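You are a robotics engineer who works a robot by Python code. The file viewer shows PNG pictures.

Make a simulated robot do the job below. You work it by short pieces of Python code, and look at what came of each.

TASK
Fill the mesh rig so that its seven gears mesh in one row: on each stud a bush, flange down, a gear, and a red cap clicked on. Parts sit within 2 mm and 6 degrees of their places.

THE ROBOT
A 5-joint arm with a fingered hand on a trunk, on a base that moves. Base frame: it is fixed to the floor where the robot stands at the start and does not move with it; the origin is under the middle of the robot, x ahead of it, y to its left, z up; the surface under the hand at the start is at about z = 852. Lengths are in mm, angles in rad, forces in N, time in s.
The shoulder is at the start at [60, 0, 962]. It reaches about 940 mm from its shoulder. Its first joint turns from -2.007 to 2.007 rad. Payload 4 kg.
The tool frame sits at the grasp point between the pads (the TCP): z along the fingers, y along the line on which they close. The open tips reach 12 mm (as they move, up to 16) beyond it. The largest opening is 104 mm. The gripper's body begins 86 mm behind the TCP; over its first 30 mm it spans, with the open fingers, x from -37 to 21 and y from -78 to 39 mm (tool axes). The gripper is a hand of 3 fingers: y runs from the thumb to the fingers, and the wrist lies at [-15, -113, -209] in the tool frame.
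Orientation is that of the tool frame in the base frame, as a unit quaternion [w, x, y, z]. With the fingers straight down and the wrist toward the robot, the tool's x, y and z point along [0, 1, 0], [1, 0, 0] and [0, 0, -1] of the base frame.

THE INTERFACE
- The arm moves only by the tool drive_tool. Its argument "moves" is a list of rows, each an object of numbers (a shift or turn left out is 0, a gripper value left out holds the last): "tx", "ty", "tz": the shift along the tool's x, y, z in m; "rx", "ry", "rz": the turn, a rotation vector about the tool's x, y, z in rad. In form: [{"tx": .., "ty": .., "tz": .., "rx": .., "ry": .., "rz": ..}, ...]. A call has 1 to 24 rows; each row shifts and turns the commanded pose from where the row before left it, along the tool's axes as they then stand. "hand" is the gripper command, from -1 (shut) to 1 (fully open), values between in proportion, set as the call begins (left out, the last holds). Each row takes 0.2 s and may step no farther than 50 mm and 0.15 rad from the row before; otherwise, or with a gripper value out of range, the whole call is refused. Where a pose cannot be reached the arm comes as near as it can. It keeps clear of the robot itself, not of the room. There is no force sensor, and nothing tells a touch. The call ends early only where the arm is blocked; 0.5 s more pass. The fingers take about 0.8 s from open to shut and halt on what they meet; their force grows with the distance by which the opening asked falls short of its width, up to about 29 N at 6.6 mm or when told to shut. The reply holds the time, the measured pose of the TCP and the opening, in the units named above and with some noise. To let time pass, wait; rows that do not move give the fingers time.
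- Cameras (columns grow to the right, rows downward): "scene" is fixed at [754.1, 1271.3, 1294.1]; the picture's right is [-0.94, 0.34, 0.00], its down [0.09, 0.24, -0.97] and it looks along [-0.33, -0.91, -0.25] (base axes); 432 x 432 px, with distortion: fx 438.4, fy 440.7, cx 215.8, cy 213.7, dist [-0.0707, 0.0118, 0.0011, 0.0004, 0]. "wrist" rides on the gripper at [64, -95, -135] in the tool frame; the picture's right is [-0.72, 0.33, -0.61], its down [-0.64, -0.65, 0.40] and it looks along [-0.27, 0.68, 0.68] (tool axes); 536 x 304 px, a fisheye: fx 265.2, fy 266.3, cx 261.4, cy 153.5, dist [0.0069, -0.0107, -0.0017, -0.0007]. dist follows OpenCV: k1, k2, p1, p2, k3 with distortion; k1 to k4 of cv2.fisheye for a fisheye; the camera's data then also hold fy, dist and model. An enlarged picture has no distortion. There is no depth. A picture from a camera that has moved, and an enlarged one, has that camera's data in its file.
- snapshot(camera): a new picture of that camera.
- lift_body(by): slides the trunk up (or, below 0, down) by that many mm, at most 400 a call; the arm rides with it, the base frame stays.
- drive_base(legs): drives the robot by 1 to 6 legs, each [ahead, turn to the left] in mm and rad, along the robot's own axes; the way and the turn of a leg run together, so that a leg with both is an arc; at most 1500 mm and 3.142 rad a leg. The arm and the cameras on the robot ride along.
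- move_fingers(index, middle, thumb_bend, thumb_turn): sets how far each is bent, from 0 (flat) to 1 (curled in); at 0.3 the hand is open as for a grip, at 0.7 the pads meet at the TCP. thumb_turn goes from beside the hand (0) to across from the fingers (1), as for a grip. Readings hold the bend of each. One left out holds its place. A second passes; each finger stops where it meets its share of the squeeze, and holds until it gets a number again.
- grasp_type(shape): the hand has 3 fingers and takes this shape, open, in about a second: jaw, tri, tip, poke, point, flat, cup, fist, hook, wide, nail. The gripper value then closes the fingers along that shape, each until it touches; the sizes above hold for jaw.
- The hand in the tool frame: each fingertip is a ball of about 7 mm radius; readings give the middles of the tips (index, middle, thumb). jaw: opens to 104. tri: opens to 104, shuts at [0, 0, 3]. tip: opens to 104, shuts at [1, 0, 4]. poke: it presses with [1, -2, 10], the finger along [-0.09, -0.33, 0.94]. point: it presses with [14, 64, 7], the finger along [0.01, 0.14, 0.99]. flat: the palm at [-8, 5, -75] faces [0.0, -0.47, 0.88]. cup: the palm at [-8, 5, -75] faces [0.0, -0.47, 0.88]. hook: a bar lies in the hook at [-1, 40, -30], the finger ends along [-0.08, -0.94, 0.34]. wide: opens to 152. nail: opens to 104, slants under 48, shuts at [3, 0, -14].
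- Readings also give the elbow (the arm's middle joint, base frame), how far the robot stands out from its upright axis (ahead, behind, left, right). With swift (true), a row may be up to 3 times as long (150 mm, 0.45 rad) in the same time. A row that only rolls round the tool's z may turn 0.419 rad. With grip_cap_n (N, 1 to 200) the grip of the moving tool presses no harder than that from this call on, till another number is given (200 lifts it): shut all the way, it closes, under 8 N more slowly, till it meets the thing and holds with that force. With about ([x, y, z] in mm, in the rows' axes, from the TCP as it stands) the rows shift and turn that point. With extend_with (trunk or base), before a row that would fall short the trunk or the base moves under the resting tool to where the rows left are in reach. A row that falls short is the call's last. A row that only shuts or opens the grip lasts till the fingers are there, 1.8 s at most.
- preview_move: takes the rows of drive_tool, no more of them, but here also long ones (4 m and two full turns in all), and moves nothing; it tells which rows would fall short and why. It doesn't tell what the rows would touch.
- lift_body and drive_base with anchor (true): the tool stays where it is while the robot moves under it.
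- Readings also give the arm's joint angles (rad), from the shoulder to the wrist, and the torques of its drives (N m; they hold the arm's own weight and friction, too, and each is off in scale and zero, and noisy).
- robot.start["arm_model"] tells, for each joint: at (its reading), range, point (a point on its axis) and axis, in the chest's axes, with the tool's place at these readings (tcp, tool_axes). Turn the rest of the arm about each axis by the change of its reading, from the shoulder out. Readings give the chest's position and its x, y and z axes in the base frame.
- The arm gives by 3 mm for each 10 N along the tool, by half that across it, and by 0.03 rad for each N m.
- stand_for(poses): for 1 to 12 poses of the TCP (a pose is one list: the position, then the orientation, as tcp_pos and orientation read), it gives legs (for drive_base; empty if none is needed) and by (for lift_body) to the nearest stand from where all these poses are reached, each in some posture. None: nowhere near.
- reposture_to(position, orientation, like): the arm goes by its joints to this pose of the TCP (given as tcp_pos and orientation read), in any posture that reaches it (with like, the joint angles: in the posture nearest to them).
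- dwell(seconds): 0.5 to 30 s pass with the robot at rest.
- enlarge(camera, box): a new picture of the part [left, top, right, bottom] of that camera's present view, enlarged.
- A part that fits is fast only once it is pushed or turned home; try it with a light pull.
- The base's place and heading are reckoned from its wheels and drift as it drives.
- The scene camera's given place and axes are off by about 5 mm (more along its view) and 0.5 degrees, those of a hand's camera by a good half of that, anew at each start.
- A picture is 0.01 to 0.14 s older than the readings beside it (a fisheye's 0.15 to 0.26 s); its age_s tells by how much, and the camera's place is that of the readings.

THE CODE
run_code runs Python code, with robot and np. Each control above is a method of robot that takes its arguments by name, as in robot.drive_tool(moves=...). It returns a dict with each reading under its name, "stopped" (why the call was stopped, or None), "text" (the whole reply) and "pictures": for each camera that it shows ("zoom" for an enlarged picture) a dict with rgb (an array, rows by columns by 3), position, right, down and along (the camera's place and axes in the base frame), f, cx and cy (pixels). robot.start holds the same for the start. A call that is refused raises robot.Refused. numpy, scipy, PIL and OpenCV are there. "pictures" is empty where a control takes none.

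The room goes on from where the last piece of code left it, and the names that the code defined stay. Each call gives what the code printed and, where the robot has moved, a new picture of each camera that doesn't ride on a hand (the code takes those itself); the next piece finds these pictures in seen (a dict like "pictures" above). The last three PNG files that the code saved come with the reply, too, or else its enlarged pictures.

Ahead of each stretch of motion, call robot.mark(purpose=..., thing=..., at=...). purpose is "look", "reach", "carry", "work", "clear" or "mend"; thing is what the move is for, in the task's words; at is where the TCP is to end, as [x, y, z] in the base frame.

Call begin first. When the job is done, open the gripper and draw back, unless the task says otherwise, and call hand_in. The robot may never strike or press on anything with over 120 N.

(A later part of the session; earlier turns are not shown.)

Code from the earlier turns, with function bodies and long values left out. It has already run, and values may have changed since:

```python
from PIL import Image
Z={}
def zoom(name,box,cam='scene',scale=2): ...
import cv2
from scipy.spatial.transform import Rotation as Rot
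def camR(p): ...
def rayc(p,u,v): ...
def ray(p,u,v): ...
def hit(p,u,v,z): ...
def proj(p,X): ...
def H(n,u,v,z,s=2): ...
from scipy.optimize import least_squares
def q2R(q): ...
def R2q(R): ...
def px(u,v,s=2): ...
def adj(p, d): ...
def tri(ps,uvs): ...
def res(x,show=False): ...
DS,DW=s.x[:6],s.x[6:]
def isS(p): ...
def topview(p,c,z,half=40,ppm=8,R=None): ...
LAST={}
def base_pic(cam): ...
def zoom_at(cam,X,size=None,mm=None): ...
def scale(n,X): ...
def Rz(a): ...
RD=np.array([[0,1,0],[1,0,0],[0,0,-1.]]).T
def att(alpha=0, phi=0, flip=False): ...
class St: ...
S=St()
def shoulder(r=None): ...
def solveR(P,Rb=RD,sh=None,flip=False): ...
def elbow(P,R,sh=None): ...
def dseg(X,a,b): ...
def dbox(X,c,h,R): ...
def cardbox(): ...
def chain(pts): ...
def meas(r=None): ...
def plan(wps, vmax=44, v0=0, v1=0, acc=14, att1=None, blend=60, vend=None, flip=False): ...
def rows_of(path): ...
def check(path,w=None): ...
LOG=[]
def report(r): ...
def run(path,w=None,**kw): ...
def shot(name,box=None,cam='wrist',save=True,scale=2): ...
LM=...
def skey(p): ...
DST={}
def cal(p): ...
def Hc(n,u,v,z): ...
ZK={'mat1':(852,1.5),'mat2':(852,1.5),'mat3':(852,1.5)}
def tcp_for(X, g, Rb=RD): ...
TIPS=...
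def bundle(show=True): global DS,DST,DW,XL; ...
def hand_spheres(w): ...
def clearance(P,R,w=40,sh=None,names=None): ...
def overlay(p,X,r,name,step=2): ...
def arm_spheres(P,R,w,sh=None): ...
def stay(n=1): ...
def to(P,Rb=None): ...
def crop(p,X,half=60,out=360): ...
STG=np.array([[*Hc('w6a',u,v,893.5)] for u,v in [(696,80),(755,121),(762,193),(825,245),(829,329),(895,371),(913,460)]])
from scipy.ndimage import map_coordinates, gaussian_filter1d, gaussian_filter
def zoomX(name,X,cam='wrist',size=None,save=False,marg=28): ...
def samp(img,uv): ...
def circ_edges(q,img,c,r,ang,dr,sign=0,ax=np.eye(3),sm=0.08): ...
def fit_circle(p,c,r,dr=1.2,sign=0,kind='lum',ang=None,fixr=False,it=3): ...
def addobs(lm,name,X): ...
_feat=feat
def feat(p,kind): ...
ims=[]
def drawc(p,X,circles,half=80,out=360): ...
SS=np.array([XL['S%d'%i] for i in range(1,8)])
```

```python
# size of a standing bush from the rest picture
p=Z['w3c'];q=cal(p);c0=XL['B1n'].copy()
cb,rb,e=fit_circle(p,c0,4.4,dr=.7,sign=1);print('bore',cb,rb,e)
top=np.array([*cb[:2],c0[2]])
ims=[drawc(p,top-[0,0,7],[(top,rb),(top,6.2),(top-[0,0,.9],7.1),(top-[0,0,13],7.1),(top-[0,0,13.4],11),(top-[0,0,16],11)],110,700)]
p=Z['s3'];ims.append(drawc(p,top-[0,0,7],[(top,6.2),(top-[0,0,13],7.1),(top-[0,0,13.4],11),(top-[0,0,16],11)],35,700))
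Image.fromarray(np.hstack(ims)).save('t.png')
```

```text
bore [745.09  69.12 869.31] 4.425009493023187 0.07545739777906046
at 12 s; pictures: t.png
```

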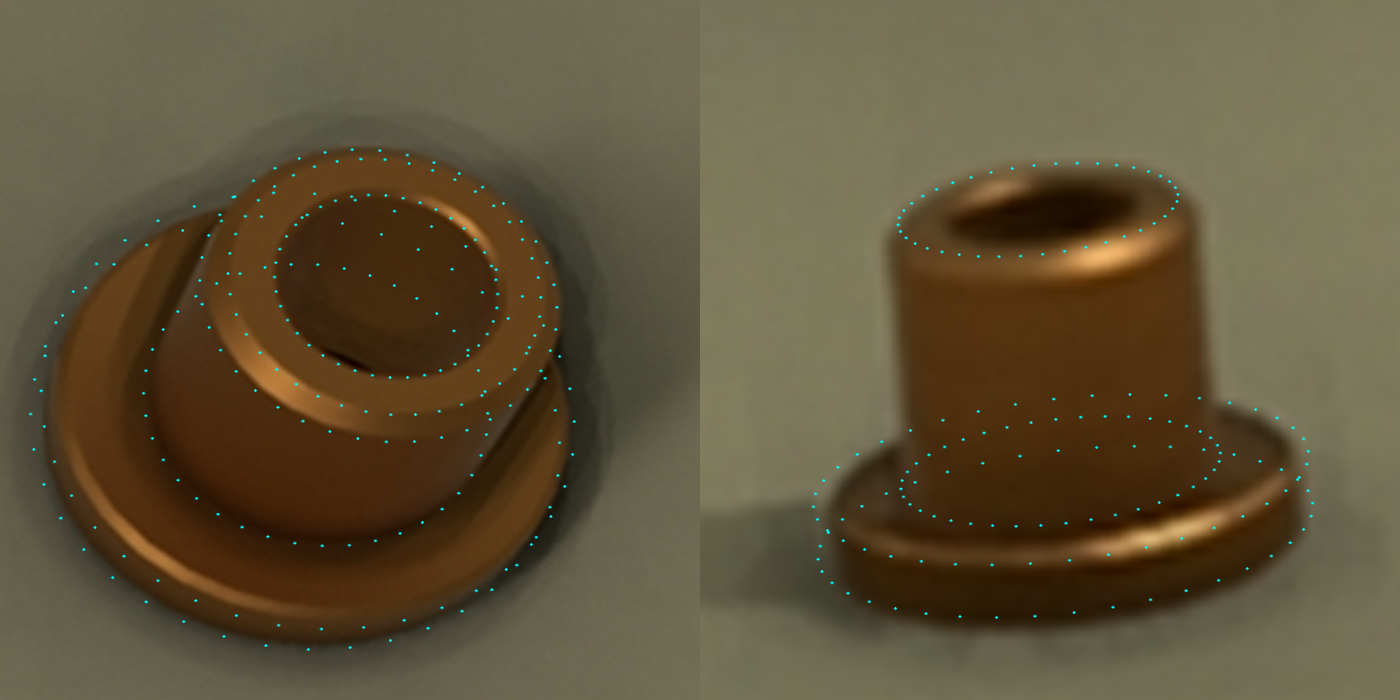

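```python
BUSH=dict(seg=[[(10.3,0),(10.5,.3),(10.5,2.6),(10.1,3)],[(7,3),(7,15.6),(6.2,16.5)]],kind='orange',thr=55,rim=[(4.42,16.5)])
CAP=dict(seg=[[(8.7,0),(9,.4),(9,12.2),(8.2,13)]],kind='red',thr=45,rim=[])
def axes_of(t): return Rot.from_rotvec([t[0],t[1],0]).as_matrix()
def outline(q,c,A,M,ds=2.5):
    a=np.linspace(0,2*np.pi,120,endpoint=False);hulls=[]
    for seg in M['seg']:
        L=np.vstack([np.c_[r*np.cos(a),r*np.sin(a),np.full(120,z)] for r,z in seg]);uv=proj(q,c+L@A.T).astype(np.float32)
        idx=cv2.convexHull(uv,returnPoints=False)[:,0];hulls.append((L[idx],uv[idx]))
    PL,N=[],[]
    for k,(L,uv) in enumerate(hulls):
        e=np.roll(uv,-1,0)-uv;ln=np.linalg.norm(e,axis=1);s=np.r_[0,np.cumsum(ln)];cen=uv.mean(0)
        for x in np.arange(0,s[-1],ds):
            i=min(np.searchsorted(s,x,'right')-1,len(ln)-1);t=(x-s[i])/max(ln[i],1e-9);pt=uv[i]+t*e[i]
            if any(cv2.pointPolygonTest(h[1],(float(pt[0]),float(pt[1])),True)>-1 for j,h in enumerate(hulls) if j!=k): continue
            n=np.array([e[i,1],-e[i,0]])/max(ln[i],1e-9);n*=np.sign(n@(pt-cen));PL.append(L[i]+t*(L[(i+1)%len(L)]-L[i]));N.append(n)
    return np.array(PL),np.array(N)
def fit_part(pics,M,c,tilt=(0,0),sig=(3,3,.7),sigt=.05,ranges=(1.6,1.0,.5,.4),shift=None,verbose=True):
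    c0=np.array(c,float);x=np.r_[c0,tilt];x0=x.copy();Q=[cal(p) for p in pics];F=[feat(p,M['kind']) for p in pics];LUM=[feat(p,'lum') for p in pics]
    for rg in ranges:
        dat=[];A=axes_of(x[3:])
        for q,img,lum in zip(Q,F,LUM):
            k=q['f']/((x[:3]-q['position'])@camR(q))[2];L,N=outline(q,x[:3],A,M);uv=proj(q,x[:3]+L@A.T)
            tt=np.arange(-rg*k-3,rg*k+3.01,.25);pr=samp(img,uv[:,None,:]+N[:,None,:]*tt[None,:,None])[...,0]
            g=-gaussian_filter1d(pr,3,axis=1,order=1,mode='nearest');g[:,:12]=0;g[:,-12:]=0;j=np.clip(g.argmax(1),12,len(tt)-13);i=np.arange(len(j))
            ok=(pr[i,j-10]>M['thr'])&(pr[i,j+10]<pr[i,j-10]-25)&(j>12)&(j<len(tt)-13)
            dat.append((q,L[ok],N[ok],(uv+N*tt[j][:,None])[ok],k))
            for r,z in M['rim']:
                if k<4: continue
                a=np.linspace(0,2*np.pi,60,endpoint=False);D=np.c_[np.cos(a),np.sin(a),0*a];L=D*r+[0,0,z];uv=proj(q,x[:3]+L@A.T)
                tg=np.roll(uv,-1,0)-np.roll(uv,1,0);N=np.c_[tg[:,1],-tg[:,0]];N/=np.linalg.norm(N,axis=1)[:,None];N*=np.sign(np.sum(N*(uv-uv.mean(0)),1))[:,None]
                t2=np.arange(-min(rg,.7)*k-3,min(rg,.7)*k+3.01,.25);U=uv[:,None,:]+N[:,None,:]*t2[None,:,None];pl=samp(lum,U)[...,0];po=samp(img,U)[...,0]
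                g=gaussian_filter1d(pl,3,axis=1,order=1,mode='nearest');g[:,:12]=0;g[:,-12:]=0;j=np.clip(g.argmax(1),12,len(t2)-13);i=np.arange(60)
                ok=(po[i,j-10]>M['thr'])&(po[i,j+10]>M['thr'])&(g[i,j]>.4)&(j>12)&(j<len(t2)-13)
                dat.append((q,L[ok],N[ok],(uv+N*t2[j][:,None])[ok],k))
        def f(x):
            A=axes_of(x[3:]);r=[np.sum((proj(q,x[:3]+L@A.T)-E)*N,1)/k/(.12 if k>4 else .25) for q,L,N,E,k in dat if len(L)]
            r=np.concatenate(r);r=np.sign(r)*np.sqrt(np.log1p(r*r))*.5
            return np.r_[r,(x[:3]-c0)/sig,(x[3:]-x0[3:])/sigt]
        s=least_squares(f,x,x_scale=[1,1,1,.05,.05]);x=s.x
    if verbose: print('fit',x[:3],'tilt',x[3:]*57.3,'n',[len(d[1]) for d in dat],'sd',np.sqrt(np.diag(np.linalg.inv(s.jac.T@s.jac)))*[1,1,1,57.3,57.3])
    return x
def draw_part(p,M,x,half=None,out=500,extra=[]):
    q=cal(p);A=axes_of(x[3:]);X=x[:3]+A[:,2]*4;k=q['f']/((X-q['position'])@camR(q))[2];half=(half or 20)*k
    im=drawc(p,X,[(x[:3]+A[:,2]*z,r,A) for r,z in M['rim']]+extra,half,out);u,v=proj(q,X)[0];kk=out/(2*half)
    L,N=outline(q,x[:3],A,M,ds=k*.9)
    for uu,vv in proj(q,x[:3]+L@A.T): cv2.circle(im,(int(round(((uu-u)*kk+out/2)*16)),int(round(((vv-v)*kk+out/2)*16))),14,(0,255,0),-1,cv2.LINE_AA,4)
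    return im
x=fit_part([Z['w3c'],Z['s3']],BUSH,XL['B1n']-[0,0,16.5],sig=(3,3,3));ims=[draw_part(Z['w3c'],BUSH,x)]
P,R=meas();c=P+R@np.array([-2.3,-2,16.6]);print(c)
x=fit_part([Z['w6b']],BUSH,c);print(R.T@(x[:3]-P));ims.append(draw_part(Z['w6b'],BUSH,x))
x=fit_part([Z['w6b'],Z['s11']],BUSH,x[:3],x[3:],sig=(3,3,3));print(R.T@(x[:3]-P));ims.append(draw_part(Z['s11'],BUSH,x))
Image.fromarray(np.hstack(ims)).save('t.png')
```

```text
fit [745.03  69.04 852.71] tilt [-0.5  0.6] n [171, 56, 46] sd [0.06 0.05 0.1  0.26 0.28]
[418.45 166.2  956.78]
fit [417.85 166.39 956.67] tilt [-1.01  3.19] n [58, 4] sd [0.56 0.13 0.67 0.6  1.  ]
[-1.88 -2.48 16.71]
fit [418.82 167.32 957.61] tilt [2.09 3.14] n [87, 25, 24] sd [0.15 0.07 0.13 0.38 0.76]
[-1.41 -1.22 15.78]
at 12 s; pictures: t.png
```

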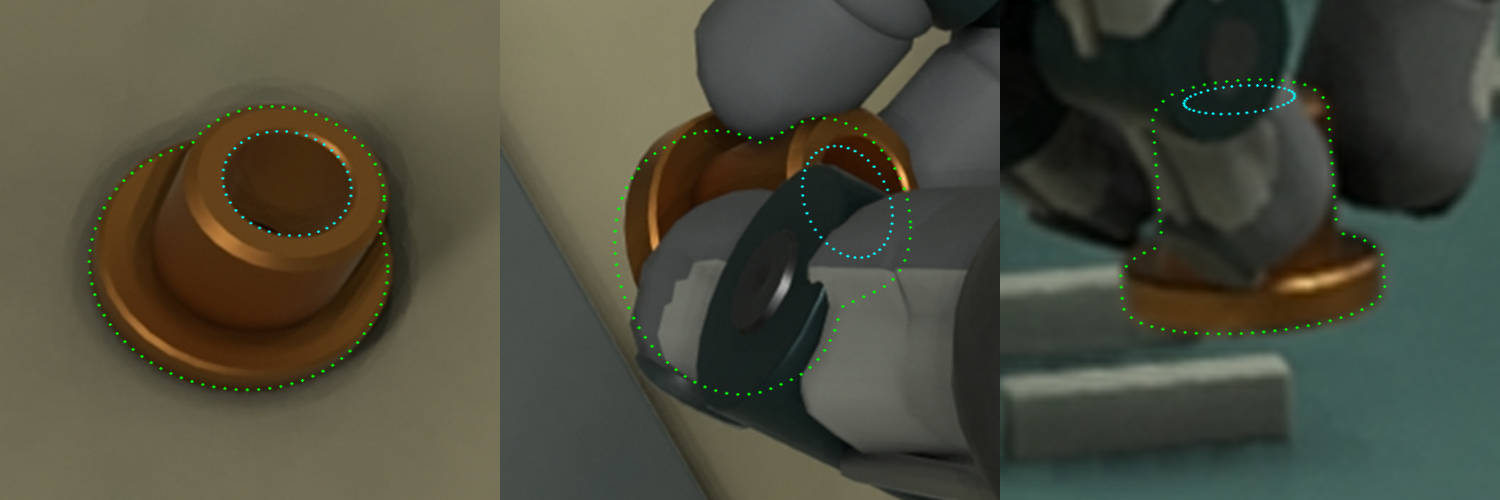

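```python
x=fit_part([Z['w6b'],Z['s11']],BUSH,x[:3],x[3:],sig=(3,3,3),ranges=(.8,.5,.4));print(R.T@(x[:3]-P),R.T@axes_of(x[3:])[:,2])
x2=fit_part([Z['w6b']],BUSH,x[:3],x[3:],sig=(3,3,.5),ranges=(.8,.5,.4));print(R.T@(x2[:3]-P),R.T@axes_of(x2[3:])[:,2])
Image.fromarray(np.hstack([draw_part(Z['w6b'],BUSH,x,out=700),draw_part(Z['s11'],BUSH,x,out=700)])).save('t.png')
```

```text
fit [418.84 167.33 957.61] tilt [2.16 3.08] n [86, 25, 24] sd [0.15 0.07 0.13 0.39 0.76]
[-1.4  -1.19 15.78] [-0.05  0.04 -1.  ]
fit [418.73 167.33 957.67] tilt [2.11 3.38] n [87, 25] sd [0.32 0.07 0.42 0.39 1.06]
[-1.36 -1.29 15.71] [-0.05  0.05 -1.  ]
at 12 s; pictures: t.png
```

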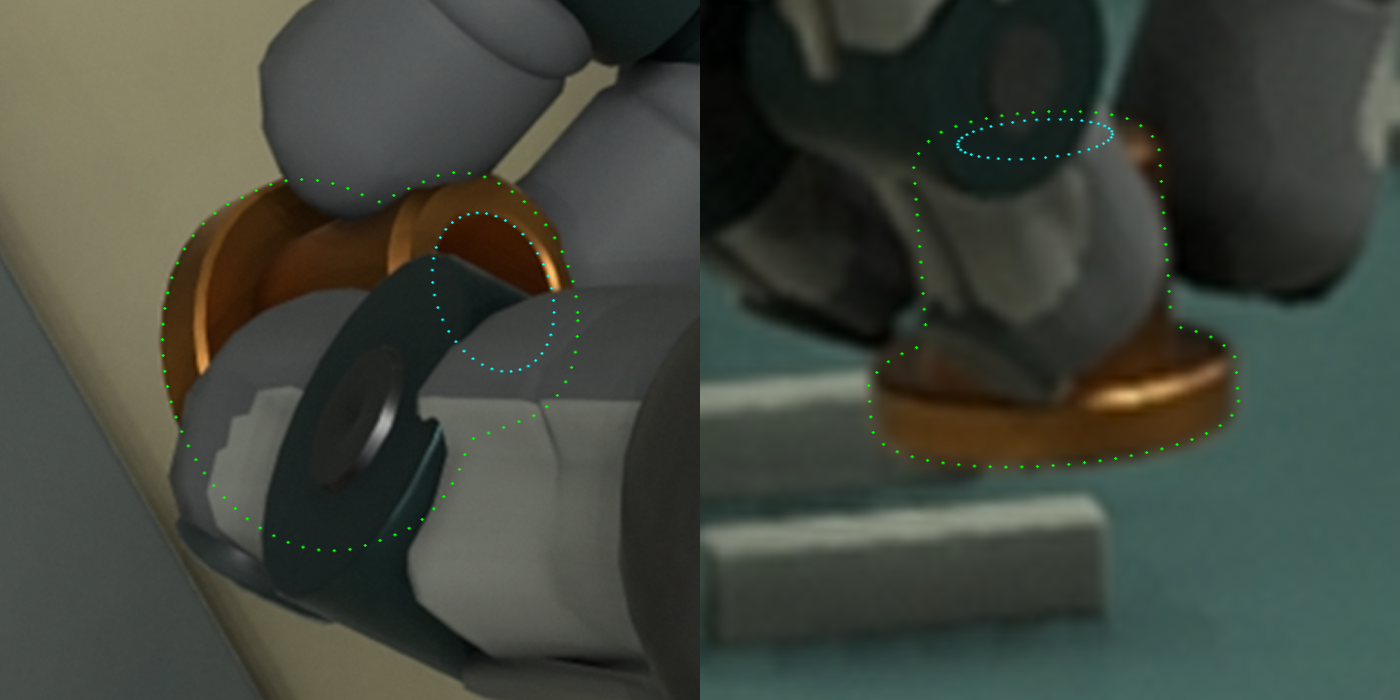

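```python
def level(up_t,Rb0=RD):
    u=Rb0@np.array(up_t,float);u/=np.linalg.norm(u);ax=np.cross(u,[0,0,1.]);s=np.linalg.norm(ax)
    return Rot.from_rotvec(ax/max(s,1e-12)*np.arctan2(s,u[2])).as_matrix()@Rb0
def inhand(x,r=None):
    P,R=meas(r);return R.T@(x[:3]-P),R.T@axes_of(x[3:])[:,2]
G,UP=inhand(x)
def rebase():
    # take the true aim to be the measured pose
    S.P,S.R=meas()
Rb=level(UP);tg=tcp_for([*XL['S1'][:2],906],G,Rb);print(tg)
path=plan([tg+[0,0,22],tg],blend=30,att1=Rb,acc=11);path+=path[-1:];print(len(path),check(path,14))
r=run(path);print(r['joint angles'],r['fingertips'])
def pics_hold(tag,X,scene=True):
    shot('w'+tag,save=False);a=shot('w'+tag+'b',[196,166,286,256],save=False)
    b=zoomX('s'+tag,X,'scene') if scene else None
    return [a,b] if scene else [a]
pp=pics_hold('13',XL['S1']+[0,0,10])
def predict(G,UP):
    P,R=meas();u=R@UP;return P+R@G,np.array([-u[1],u[0]])
c,t=predict(G,UP);x=fit_part(pp,BUSH,c,t,sig=(1,1,1),ranges=(.8,.5,.4));print(c,inhand(x))
s1=XL['S1'];ex=[(s1,4),(s1-[0,0,25.3],4)]
Image.fromarray(np.hstack([draw_part(p,BUSH,x,half=34,out=750,extra=ex) for p in pp])).save('t.png')
```

```text
[406.03 291.76 921.72]
8 {'rig': 17}
t 13.4 tcp [405.6 292.8 919.1] err [-0.43  1.04 -2.62] rot [ 0.01 -0.03 -0.05] w 6.0 stop None
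[-0.677, -0.047, 0.0, 2.248, 0.0, 0.25, -0.079] [[7.3, 6.4, 3.8], [-10.1, 8.3, 4.4], [0.0, -12.8, 3.1]]
fit [405.53 290.08 903.33] tilt [-0.9   1.06] n [81, 27, 24] sd [0.17 0.11 0.1  0.5  0.8 ]
[406.73 290.8  903.38] (array([-1.12, -2.56, 15.76]), array([-0.05,  0.07, -1.  ]))
at 13 s; pictures: scene, t.png
```

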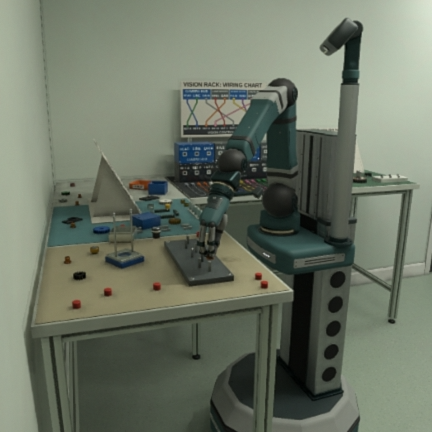

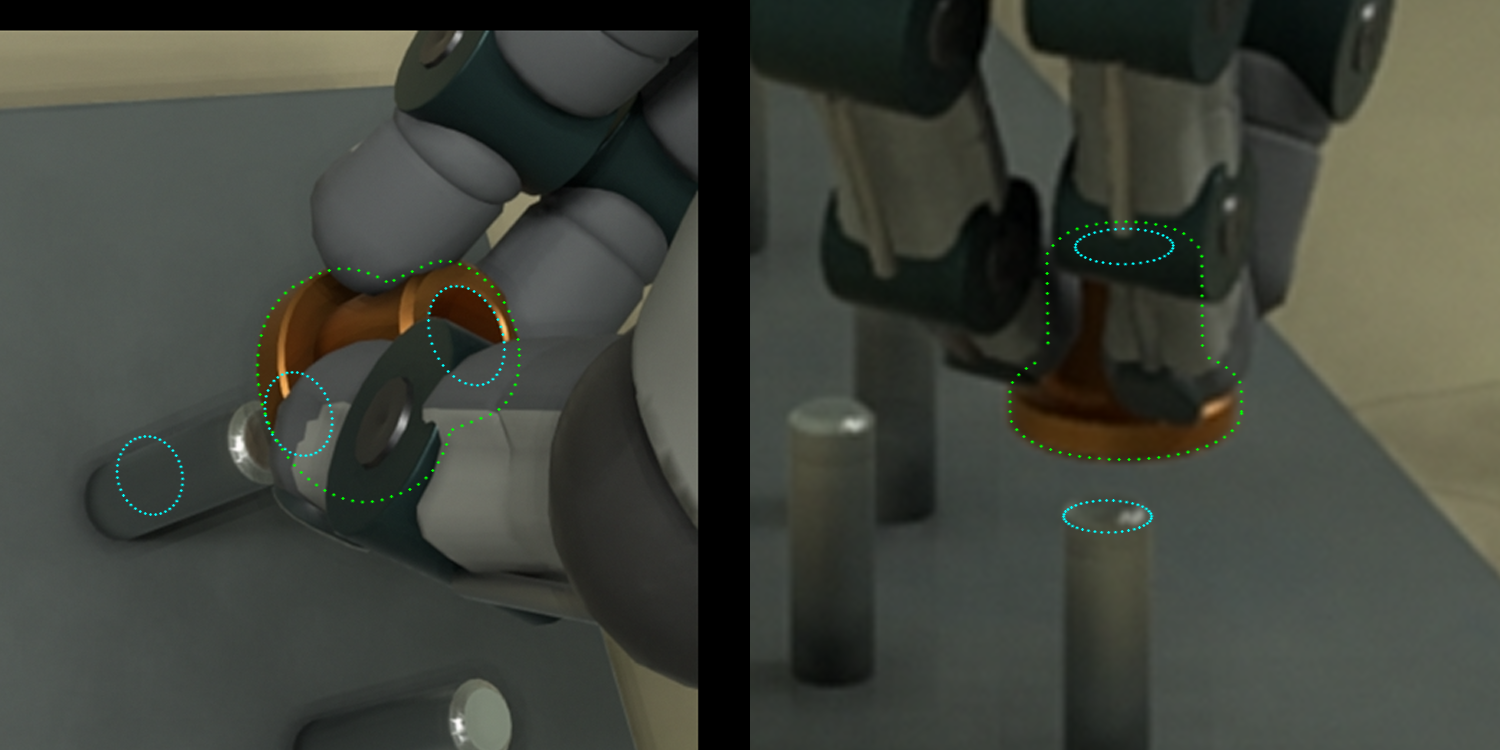

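```python
def settle():
    r=robot.dwell(seconds=0.5);report(r);return r
r=settle();print(r['fingertips'])
pp=pics_hold('14',XL['S1']+[0,0,10])
G,UP=inhand(x,LOG[-2][2]);c,t=predict(G,UP);x=fit_part(pp,BUSH,c,t,sig=(1,1,1),ranges=(.8,.5,.4));print(c,inhand(x))
Image.fromarray(np.hstack([draw_part(p,BUSH,x,half=34,out=750,extra=ex) for p in pp])).save('t.png')
```

```text
t 13.9 tcp [405.3 293.  919.3] err [-0.73  1.24 -2.42] rot [ 0.36  0.19 -0.04] w 6.0 stop None
[[7.3, 6.4, 3.8], [-10.1, 8.3, 4.4], [0.0, -12.8, 3.1]]
fit [405.22 290.32 903.57] tilt [-0.91  1.34] n [82, 27, 25] sd [0.17 0.11 0.11 0.5  0.79]
[405.17 290.38 903.51] (array([-1.2 , -2.56, 15.71]), array([-0.05,  0.07, -1.  ]))
at 14 s; pictures: scene, t.png
```

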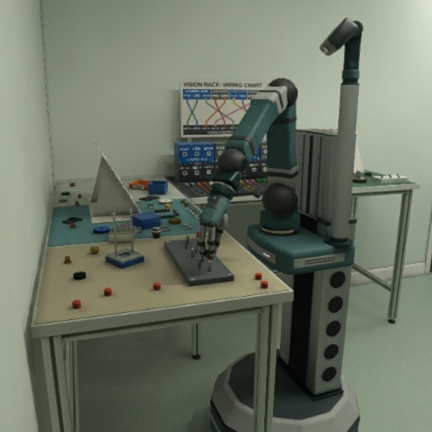

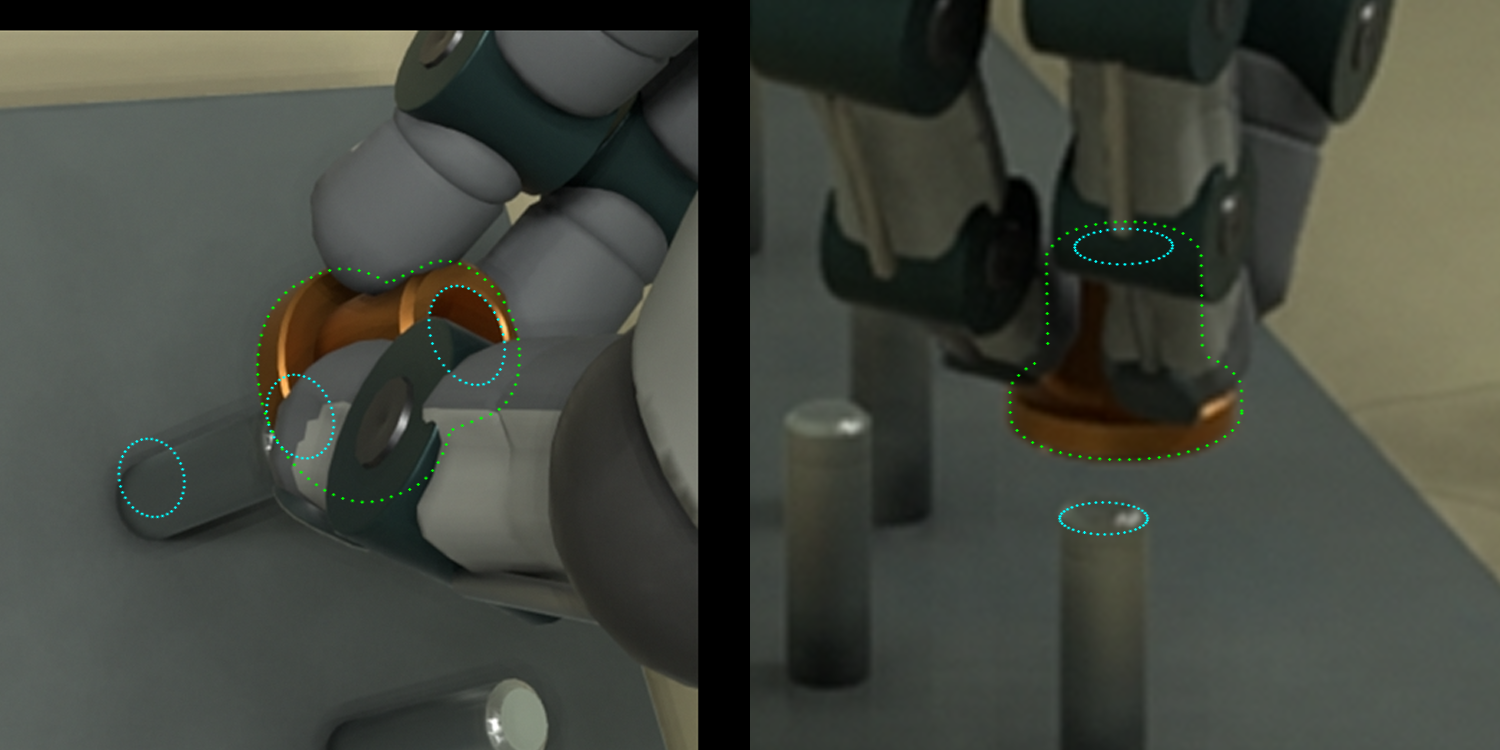

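```python
for n in ['g','w1','w3','w4','w5','w6','w13','w14']:
    p=Z[n];P,R=meas(p['rd']);print(n,R.T@(p['position']-P),Rot.from_matrix(R.T@camR(p)).as_rotvec()*57.3)
shot('w14a',[60,150,360,304])
ims=[]
for i in range(1,7):
    X=XL['S%d'%(i+1)];print(proj(cal(Z['w14']),X))
```

```text
g [  64.42  -95.2  -133.85] [-38.96  47.88 134.48]
w1 [  62.12  -94.64 -134.22] [-38.9   47.93 134.3 ]
w3 [  64.49  -96.37 -135.96] [-38.83  47.85 134.5 ]
w4 [  64.1   -96.52 -135.47] [-38.68  47.95 134.31]
w5 [  63.23  -96.21 -135.57] [-38.8   47.93 134.24]
w6 [  65.24  -95.76 -135.57] [-38.79  47.86 134.34]
w13 [  65.38  -97.45 -135.79] [-38.7   48.04 134.55]
w14 [  66.26  -97.23 -135.44] [-39.1   47.82 134.38]
[[264.78 246.33]]
[[263.15 298.37]]
[[291.27 334.22]]
[[286.26 380.83]]
[[311.52 399.98]]
[[310.41 433.56]]
at 14 s; pictures: w14a.png
```

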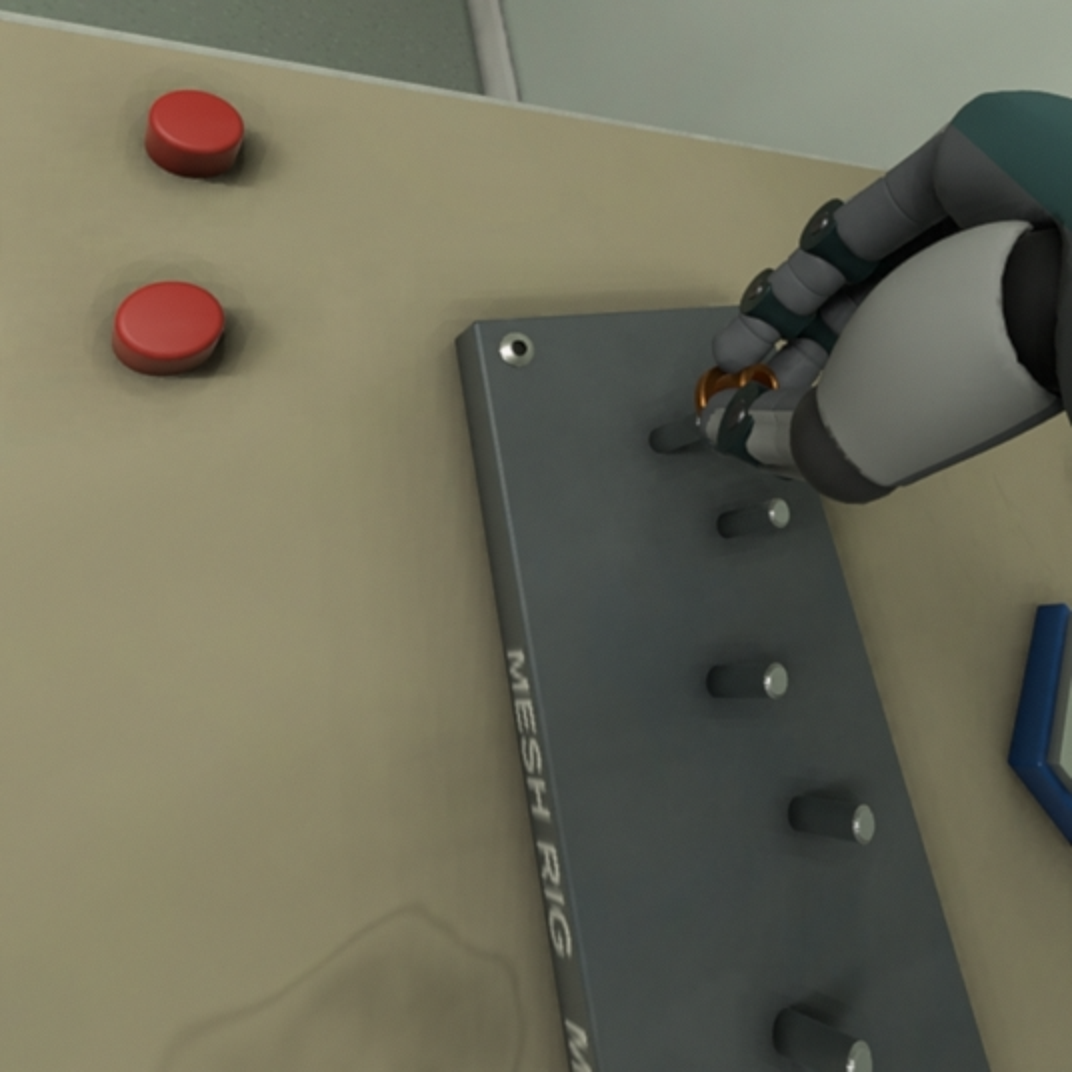

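```python
for n in ['g','w1','w2','w3','w4','w5','w6','w13','w14']:
    p=Z[n];P,R=meas(p['rd']);Rc=camR(p)
    print(n,p['position'],Rot.from_matrix(Rc).as_rotvec()*57.3,'tcp',P,'tcp in cam',Rc.T@(P-p['position']),'cmd in cam',Rc.T@(p['cmd'][0]-p['position']) if 'cmd' in p else '',p['age_s'])
```

```text
g [ 545.3 -224.5 1337.1] [ 112.3  -110.73   67.56] tcp [ 588.8 -330.2 1202.7] tcp in cam [ -4.89  32.95 173.26] cmd in cam  0.252
w1 [ 651.9  -80.8 1247.3] [133.69 -94.66  71.71] tcp [ 726.7 -165.5 1112.9] tcp in cam [ -6.92  32.34 172.45] cmd in cam [ -9.28  34.67 173.19] 0.23
w2 [ 658.1   48.1 1038.3] [-140.99   79.2   -70.27] tcp [750.6 -21.2 901.9] tcp in cam [ -5.53  33.04 175.62] cmd in cam [ -7.96  36.18 173.32] 0.242
w3 [ 658.1   48.  1038.5] [-140.98   79.21  -70.27] tcp [750.5 -21.4 902.2] tcp in cam [ -5.43  33.12 175.52] cmd in cam [ -8.17  36.19 173.42] 0.25
w4 [ 664.1    4.6 1002.3] [-140.01   83.95  -71.23] tcp [751.6 -71.3 866.8] tcp in cam [ -5.16  33.08 175.09] cmd in cam [ -3.85  31.72 175.02] 0.247
w5 [ 666.5    4.2 1004.9] [-140.08   83.89  -71.35] tcp [753.8 -70.8 869.3] tcp in cam [ -6.23  32.74 174.71] cmd in cam [ -5.32  32.11 175.76] 0.227
w6 [ 304.9  191.2 1108.4] [-147.02   42.22  -64.21] tcp [419.3 169.  973.4] tcp in cam [ -4.84  34.07 174.99] cmd in cam [ -3.99  32.33 174.45] 0.236
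w13 [ 280.6  276.9 1046.9] [-145.37   15.06  -62.6 ] tcp [405.6 292.8 919.1] tcp in cam [ -4.16  33.29 176.31] cmd in cam [ -1.81  33.18 174.69] 0.232
w14 [ 280.4  277.1 1047.1] [-145.34   15.11  -62.58] tcp [405.3 293.  919.3] tcp in cam [ -4.19  33.34 176.23] cmd in cam [ -1.71  33.48 174.91] 0.24
at 14 s; pictures: none, as the robot has not moved
```

```python
UNSET={2.2,11.6,6.7,8.0}
def bundle(show=False,fixed=False):
    global DS,DW,DST,XL
    keys=sorted({skey(Z[o[0]]) for v in LM.values() for o in v}-{None});names=list(LM)
    obs=[(i,o[0],rayc(Z[o[0]],*px(*o[1:3])),Z[o[0]]['f']) for i,n in enumerate(names) for o in LM[n]]
    pics=sorted({o[1] for o in obs}|{t[0] for t in TIPS})
    X0=np.array([tri([cal(Z[o[0]]) for o in LM[n]],[px(*o[1:3]) for o in LM[n]]) for n in names])
    tp=[(n,meas(r)[0]+meas(r)[1]@np.array(r['fingertips'][k]),rayc(Z[n],*px(*uv))) for n,r,k,uv in TIPS]
    pri=np.array([[3]*3+[.004]*3 if k in UNSET else [.1]*3+[.0003]*3 for k in keys])
    oi=np.array([o[0] for o in obs]);op=np.array([pics.index(o[1]) for o in obs]);od=np.array([o[2] for o in obs]);of=np.array([o[3] for o in obs])
    PR=[(np.array(Z[n]['position']),camR(Z[n]),None if isS(Z[n]) else keys.index(skey(Z[n]))) for n in pics]
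    def f(x,sh=False):
        d=x[12:12+6*len(keys)].reshape(-1,6);X=x[12+6*len(keys):].reshape(-1,3)
        dd=np.array([x[:6] if k is None else x[6:12]+d[k] for _,_,k in PR]);R0_=np.array([p[1] for p in PR])
        O=np.array([p[0] for p in PR])+np.einsum('nij,nj->ni',R0_,dd[:,:3]);RR=R0_@Rot.from_rotvec(dd[:,3:]).as_matrix()
        v=np.einsum('nij,ni->nj',RR[op],X[oi]-O[op]);D=np.linalg.norm(v,axis=1);e=np.cross(v/D[:,None],od);sig=np.hypot(0.7*od[:,2]**1.5/of,0.12/D);r=list((e/sig[:,None]).ravel())
        if sh:
            for k in np.where(np.linalg.norm(e,axis=1)/sig>3)[0]: print('  outlier',names[oi[k]],pics[op[k]],np.linalg.norm(e[k])*D[k])
        for n,Xt,dc in tp:
            k=pics.index(n);r+=list(np.cross(RR[k].T@(Xt-O[k]),dc)/2.5)
        for n,(z,sg) in ZK.items(): r.append((X[names.index(n),2]-z)/sg)
        r+=list(x[:3]/[3,3,8])+list(x[3:6]/0.006)+list(x[6:9]/[2,2,5])+list(x[9:12]/0.004)+list((d/pri).ravel())
        return np.array(r)
    x0=np.r_[DS,DW,np.zeros(6*len(keys)),X0.ravel()];xs=np.r_[([1]*3+[.002]*3)*(2+len(keys)),np.ones(X0.size)]
    s=least_squares(f,x0,x_scale=xs,loss='soft_l1',max_nfev=40);f(s.x,True)
    DS,DW=s.x[:6],s.x[6:12];DST=dict(zip(keys,s.x[12:12+6*len(keys)].reshape(-1,6)));XL=dict(zip(names,s.x[12+6*len(keys):].reshape(-1,3)))
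    sd=np.sqrt(np.diag(np.linalg.pinv(s.jac.T@s.jac)))
    print('cost',s.cost,'DS',DS[:3],DS[3:]*57.3,'DW',DW[:3],DW[3:]*57.3,'sd',sd[6:9],sd[9:12]*57.3)
    for k in keys: print(' ',k,DST[k][:3],DST[k][3:]*57.3)
    if show:
        for n in names: print(n,XL[n],end='; ')
def feat(p,kind):
    if kind=='stud':
        a=p['rgb'].astype(float).mean(2,keepdims=True);return np.minimum(a,np.median(a)+22)
    return _feat(p,kind)
ims=[]
for i,uv in [(2,(779,513)),(3,(776,680)),(4,(863,824)),(5,(859,1057))]:
    c=Hc('w14a',*uv,893.4);n='w14s%d'%i;zoomX(n,c);c,r,e=fit_circle(Z[n],c,4,dr=.9,sign=-1,kind='stud');print(c,round(r,2),round(e,2));addobs('S%d'%i,n,c)
    ims.append(drawc(Z[n],c,[(c,r),(c-[0,0,25],r)]))
Image.fromarray(np.hstack(ims)).save('t.png')
LM['cap1'].append(('w14a',169,318));LM['cap2']=[('i',471,441),('w14a',196,124)];LM['rv1'].append(('w14a',520,347));LM['pc1'].append(('w14a',476,322))
bundle()
for n in ['S%d'%i for i in range(1,8)]+['pc1','pc2','pc4','cap1','cap2','cap3','cap4','B2','B1n','B3']: print(n,XL[n])
SS=np.array([XL['S%d'%i] for i in range(1,8)]);print(np.linalg.norm(np.diff(SS[:,:2],axis=0),axis=1))
for n in ['g','w1','w2','w3','w4','w5','w6','w13','w14']:
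    p=adj(Z[n],DW);P,R=meas(Z[n]['rd']);print(n,R.T@(p['position']-P))
```

```text
[422.64 256.25 893.4 ] 4.07 0.03
[403.73 218.21 893.4 ] 4.06 0.03
[418.64 176.21 893.4 ] 4.09 0.04
[396.27 140.8  893.4 ] 3.46 0.16
cost 23.157903845995293 DS [ 1.64 -3.99 11.65] [-0.39  0.28 -0.3 ] DW [ 0.3   0.95 -6.3 ] [-0.18  0.    0.04] sd [1.11 1.16 1.1 ] [0.14 0.09 0.1 ]
  0.0 [ 0.01 -0.02 -0.01] [ 0. -0. -0.]
  2.2 [ 0.91  0.6  -1.71] [-0.09  0.02  0.1 ]
  5.2 [-0.01  0.01 -0.01] [-0. -0. -0.]
  11.6 [ 0.62  1.81 -0.44] [ 0.02 -0.04  0.09]
  13.9 [-0.01  0.01  0.02] [-0.  0.  0.]
S1 [407.04 286.32 894.03]
S2 [423.27 255.22 893.92]
S3 [404.51 217.46 893.73]
S4 [419.38 175.91 893.72]
S5 [397.02 140.45 893.47]
S6 [414.52  99.95 893.37]
S7 [397.47  62.57 893.4 ]
pc1 [358.56 330.97 868.76]
pc2 [472.37 326.38 867.96]
pc4 [345.56  22.87 867.78]
cap1 [295.34 339.3  866.89]
cap2 [303.11 388.31 866.95]
cap3 [548.83 314.36 866.95]
cap4 [662.4  306.64 866.35]
B2 [754.51 -75.37 869.61]
B1n [744.52  66.83 869.86]
B3 [ 714.77 -280.35  869.98]
[35.08 42.17 44.13 41.93 44.11 41.08]
g [  65.3  -100.02 -137.92]
w1 [  62.99  -99.47 -138.29]
w2 [  65.25 -101.29 -140.14]
w3 [  65.36 -101.19 -140.04]
w4 [  64.95 -101.35 -139.54]
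w5 [  64.09 -101.04 -139.64]
w6 [  66.1  -100.58 -139.65]
w13 [  66.24 -102.28 -139.86]
w14 [  67.14 -102.05 -139.51]
at 14 s; pictures: t.png
```

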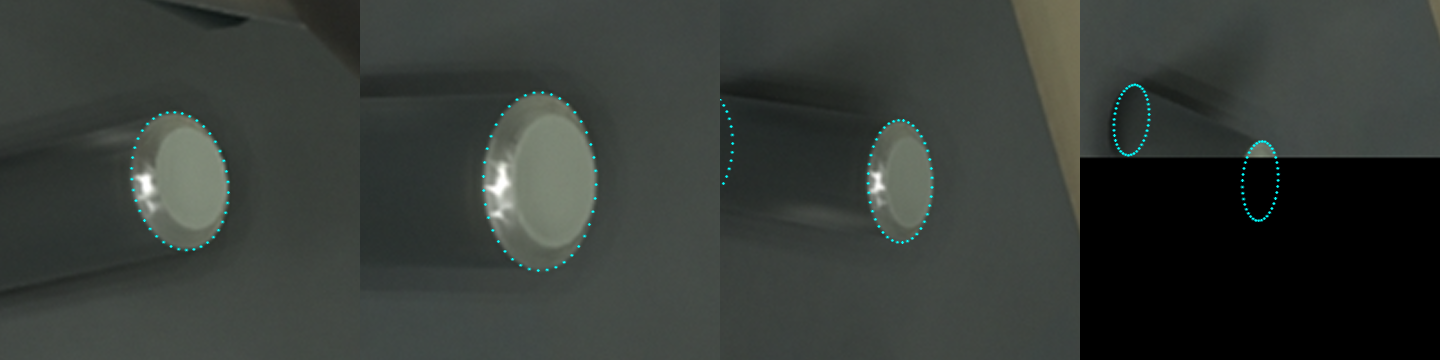

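```python
LM['S5'].pop()
import inspect
EQ=[['S%d'%i for i in range(1,8)],['pc1','pc2','pc4'],['rv1','rv2','rv3','rv4'],['cap1','cap2','cap3','cap4']]
_ls=least_squares
def bundle_eq():
    # same as bundle, plus equal heights inside each group
    global least_squares
    keys=sorted({skey(Z[o[0]]) for v in LM.values() for o in v}-{None});names=list(LM);o=12+6*len(keys)
    def ls(f,x0,**k):
        def g(x):
            X=x[o:].reshape(-1,3);e=[]
            for gi,gr in enumerate(EQ):
                z=X[[names.index(n) for n in gr],2];e+=list((z-z.mean())/(.05 if gi==0 else .3))
            return np.r_[f(x),e]
        return _ls(g,x0,**k)
    least_squares=ls
    try: bundle()
    finally: least_squares=_ls
bundle_eq()
SS=np.array([XL['S%d'%i] for i in range(1,8)]);print(SS,np.linalg.norm(np.diff(SS[:,:2],axis=0),axis=1))
def setTool():
    global C0,RTC
    cs=[];rs=[]
    for n in ['w2','w3','w4','w5','w6','w13','w14']:
        p=adj(Z[n],DW);P,R=meas(Z[n]['rd']);cs.append(R.T@(p['position']-P));rs.append(R.T@camR(p))
    C0=np.mean(cs,0);RTC=Rot.from_matrix(rs).mean().as_matrix();print(C0)
setTool()
def tpose(p=None):
    p=robot.snapshot(camera='wrist')['pictures']['wrist'] if p is None else p
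    q=adj(p,DW);R=camR(q)@RTC.T;return q['position']-R@C0,R
def inhand(x,p=None):
    P,R=tpose(p);return R.T@(x[:3]-P),R.T@axes_of(x[3:])[:,2]
def predict(G,UP,p=None):
    P,R=tpose(p);u=R@UP;return P+R@G,np.array([-u[1],u[0]])
pp=[Z['w14b'],Z['s14']]
x=fit_part(pp,BUSH,x[:3]+[0,-2,0],x[3:],sig=(2,2,2),ranges=(1.5,.8,.5,.4));G,UP=inhand(x);print(G,UP,'offset',x[:3]-XL['S1'])
s1=XL['S1'];ex=[(s1,4),(s1-[0,0,25.3],4)]
Image.fromarray(np.hstack([draw_part(p,BUSH,x,half=34,out=750,extra=ex) for p in pp])).save('t.png')
```

```text
cost 24.823351995134505 DS [ 1.63 -2.1  13.29] [-0.33  0.27 -0.27] DW [ 0.05  1.62 -5.91] [-0.15  0.02  0.02] sd [1.07 1.18 1.05] [0.13 0.09 0.09]
  0.0 [ 0.02 -0.03 -0.02] [ 0.  0. -0.]
  2.2 [ 0.97  0.45 -1.93] [-0.12  0.03  0.1 ]
  5.2 [-0.01  0.02 -0.02] [-0. -0. -0.]
  11.6 [ 0.59  2.   -0.23] [ 0.08 -0.03  0.1 ]
  13.9 [-0.01  0.01  0.04] [ 0. -0.  0.]
[[407.13 285.99 893.28]
 [423.39 254.88 893.28]
 [404.56 217.13 893.27]
 [419.43 175.64 893.28]
 [396.89 140.18 893.27]
 [414.47  99.94 893.27]
 [397.5   62.68 893.27]] [35.1  42.19 44.07 42.02 43.91 40.95]
[  65.24 -101.66 -139.08]
fit [405.88 288.49 903.91] tilt [-0.66  0.04] n [81, 27, 24] sd [0.19 0.11 0.11 0.5  0.84]
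[-3.87 -2.56 15.42] [-0.04  0.05 -1.  ] offset [-1.24  2.5  10.63]
at 14 s; pictures: t.png
```

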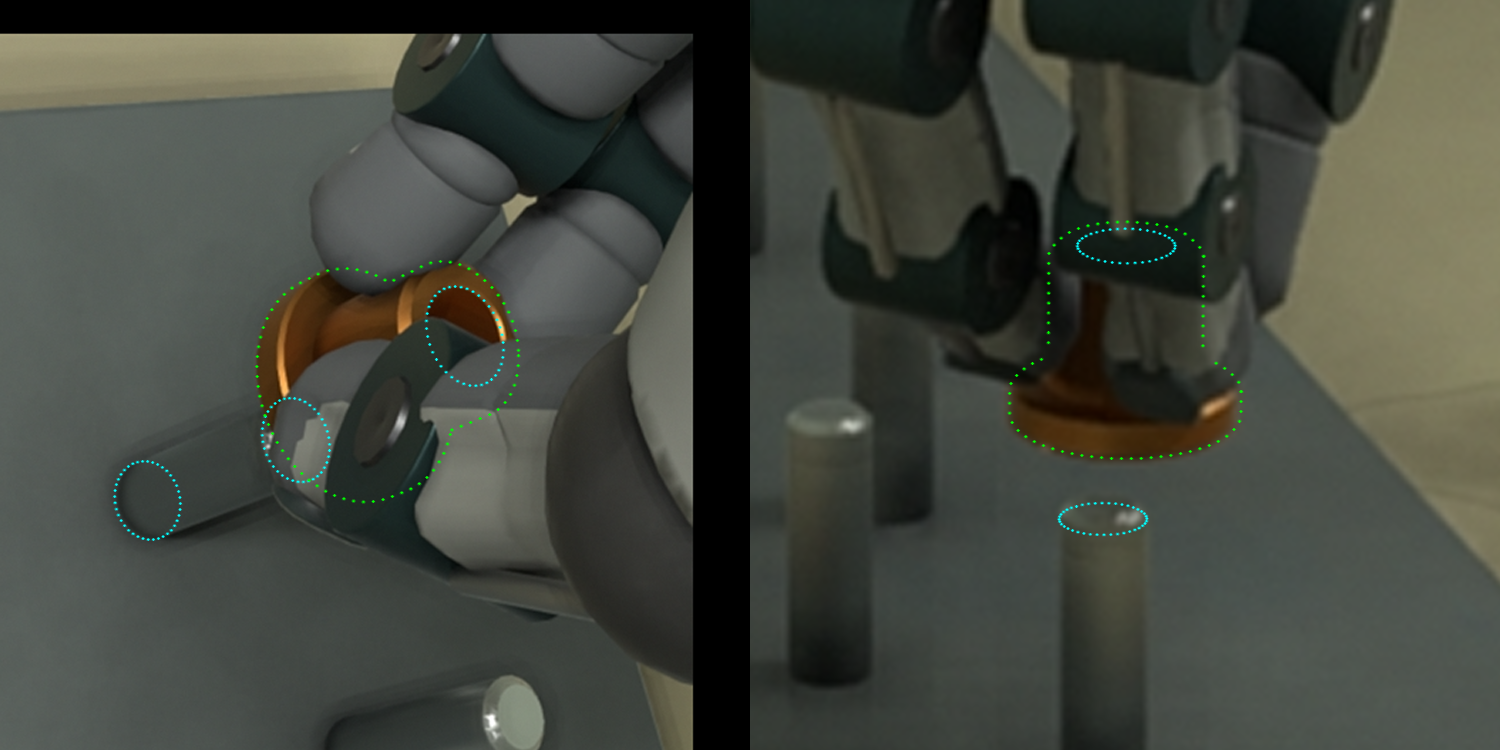

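```python
def where(G,tgt):
    P,R=tpose();d=P+R@G-np.array(tgt);print('part-target',d);return d
def line(d,step=3.):
    d=np.array(d,float);n=max(1,int(np.ceil(np.linalg.norm(d)/step)));P=S.P.copy();return [to(P+d*(k+1)/n)[0] for k in range(n)]
d=where(G,XL['S1'])
run(to(S.P+[-d[0],-d[1],-4])+to(S.P+[-d[0],-d[1],-7.3]))
d=where(G,XL['S1'])
```

```text
part-target [-1.24  2.5  10.63]
t 14.7 tcp [406.8 290.1 912.4] err [-0.47  0.83 -2.02] rot [ 0.01 -0.03  0.2 ] w 6.5 stop None
part-target [2.24 0.79 3.03]
at 15 s; pictures: scene
```

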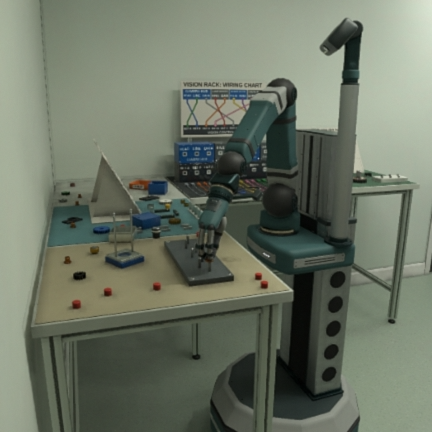

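```python
p=robot.snapshot(camera='wrist')['pictures']['wrist'];print(p['position'],Rot.from_matrix(camR(p)).as_rotvec()*57.3,S.r['joint angles'],LOG[-2][2]['joint angles'])
r=settle();print(r['joint angles'],r['fingertips'])
pp=pics_hold('15',XL['S1']+[0,0,10]);p=pp[0];print(p['position'],Rot.from_matrix(camR(p)).as_rotvec()*57.3);d=where(G,XL['S1'])
c,t=predict(G,UP);x=fit_part(pp,BUSH,c,t,sig=(2,2,2),ranges=(1.5,.8,.5,.4));print(c,inhand(x),x[:3]-XL['S1'])
Image.fromarray(np.hstack([draw_part(p,BUSH,x,half=34,out=750,extra=ex) for p in pp])).save('t.png')
```

```text
[ 283.5  275.9 1039.2] [-145.37   15.13  -62.85] [-0.672, -0.033, 0.0, 2.257, 0.0, 0.227, -0.082] [-0.677, -0.047, 0.0, 2.248, 0.0, 0.25, -0.077]
t 15.2 tcp [406.9 290.1 912.5] err [-0.37  0.83 -1.92] rot [ 0.01 -0.03  0.2 ] w 6.1 stop None
[-0.672, -0.033, 0.0, 2.257, 0.0, 0.227, -0.082] [[6.4, 8.6, 3.1], [-11.6, 7.6, 4.3], [0.4, -13.4, 3.6]]
[ 283.5  275.8 1039.3] [-145.34   15.12  -62.87]
part-target [2.31 0.73 3.19]
fit [409.16 287.16 896.73] tilt [ 1.36 -1.74] n [91, 25, 22] sd [0.18 0.11 0.12 0.47 0.83]
[409.44 286.72 896.47] (array([-3.37, -2.46, 15.14]), array([-0.05,  0.01, -1.  ])) [2.03 1.17 3.45]
at 15 s; pictures: scene, t.png
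```

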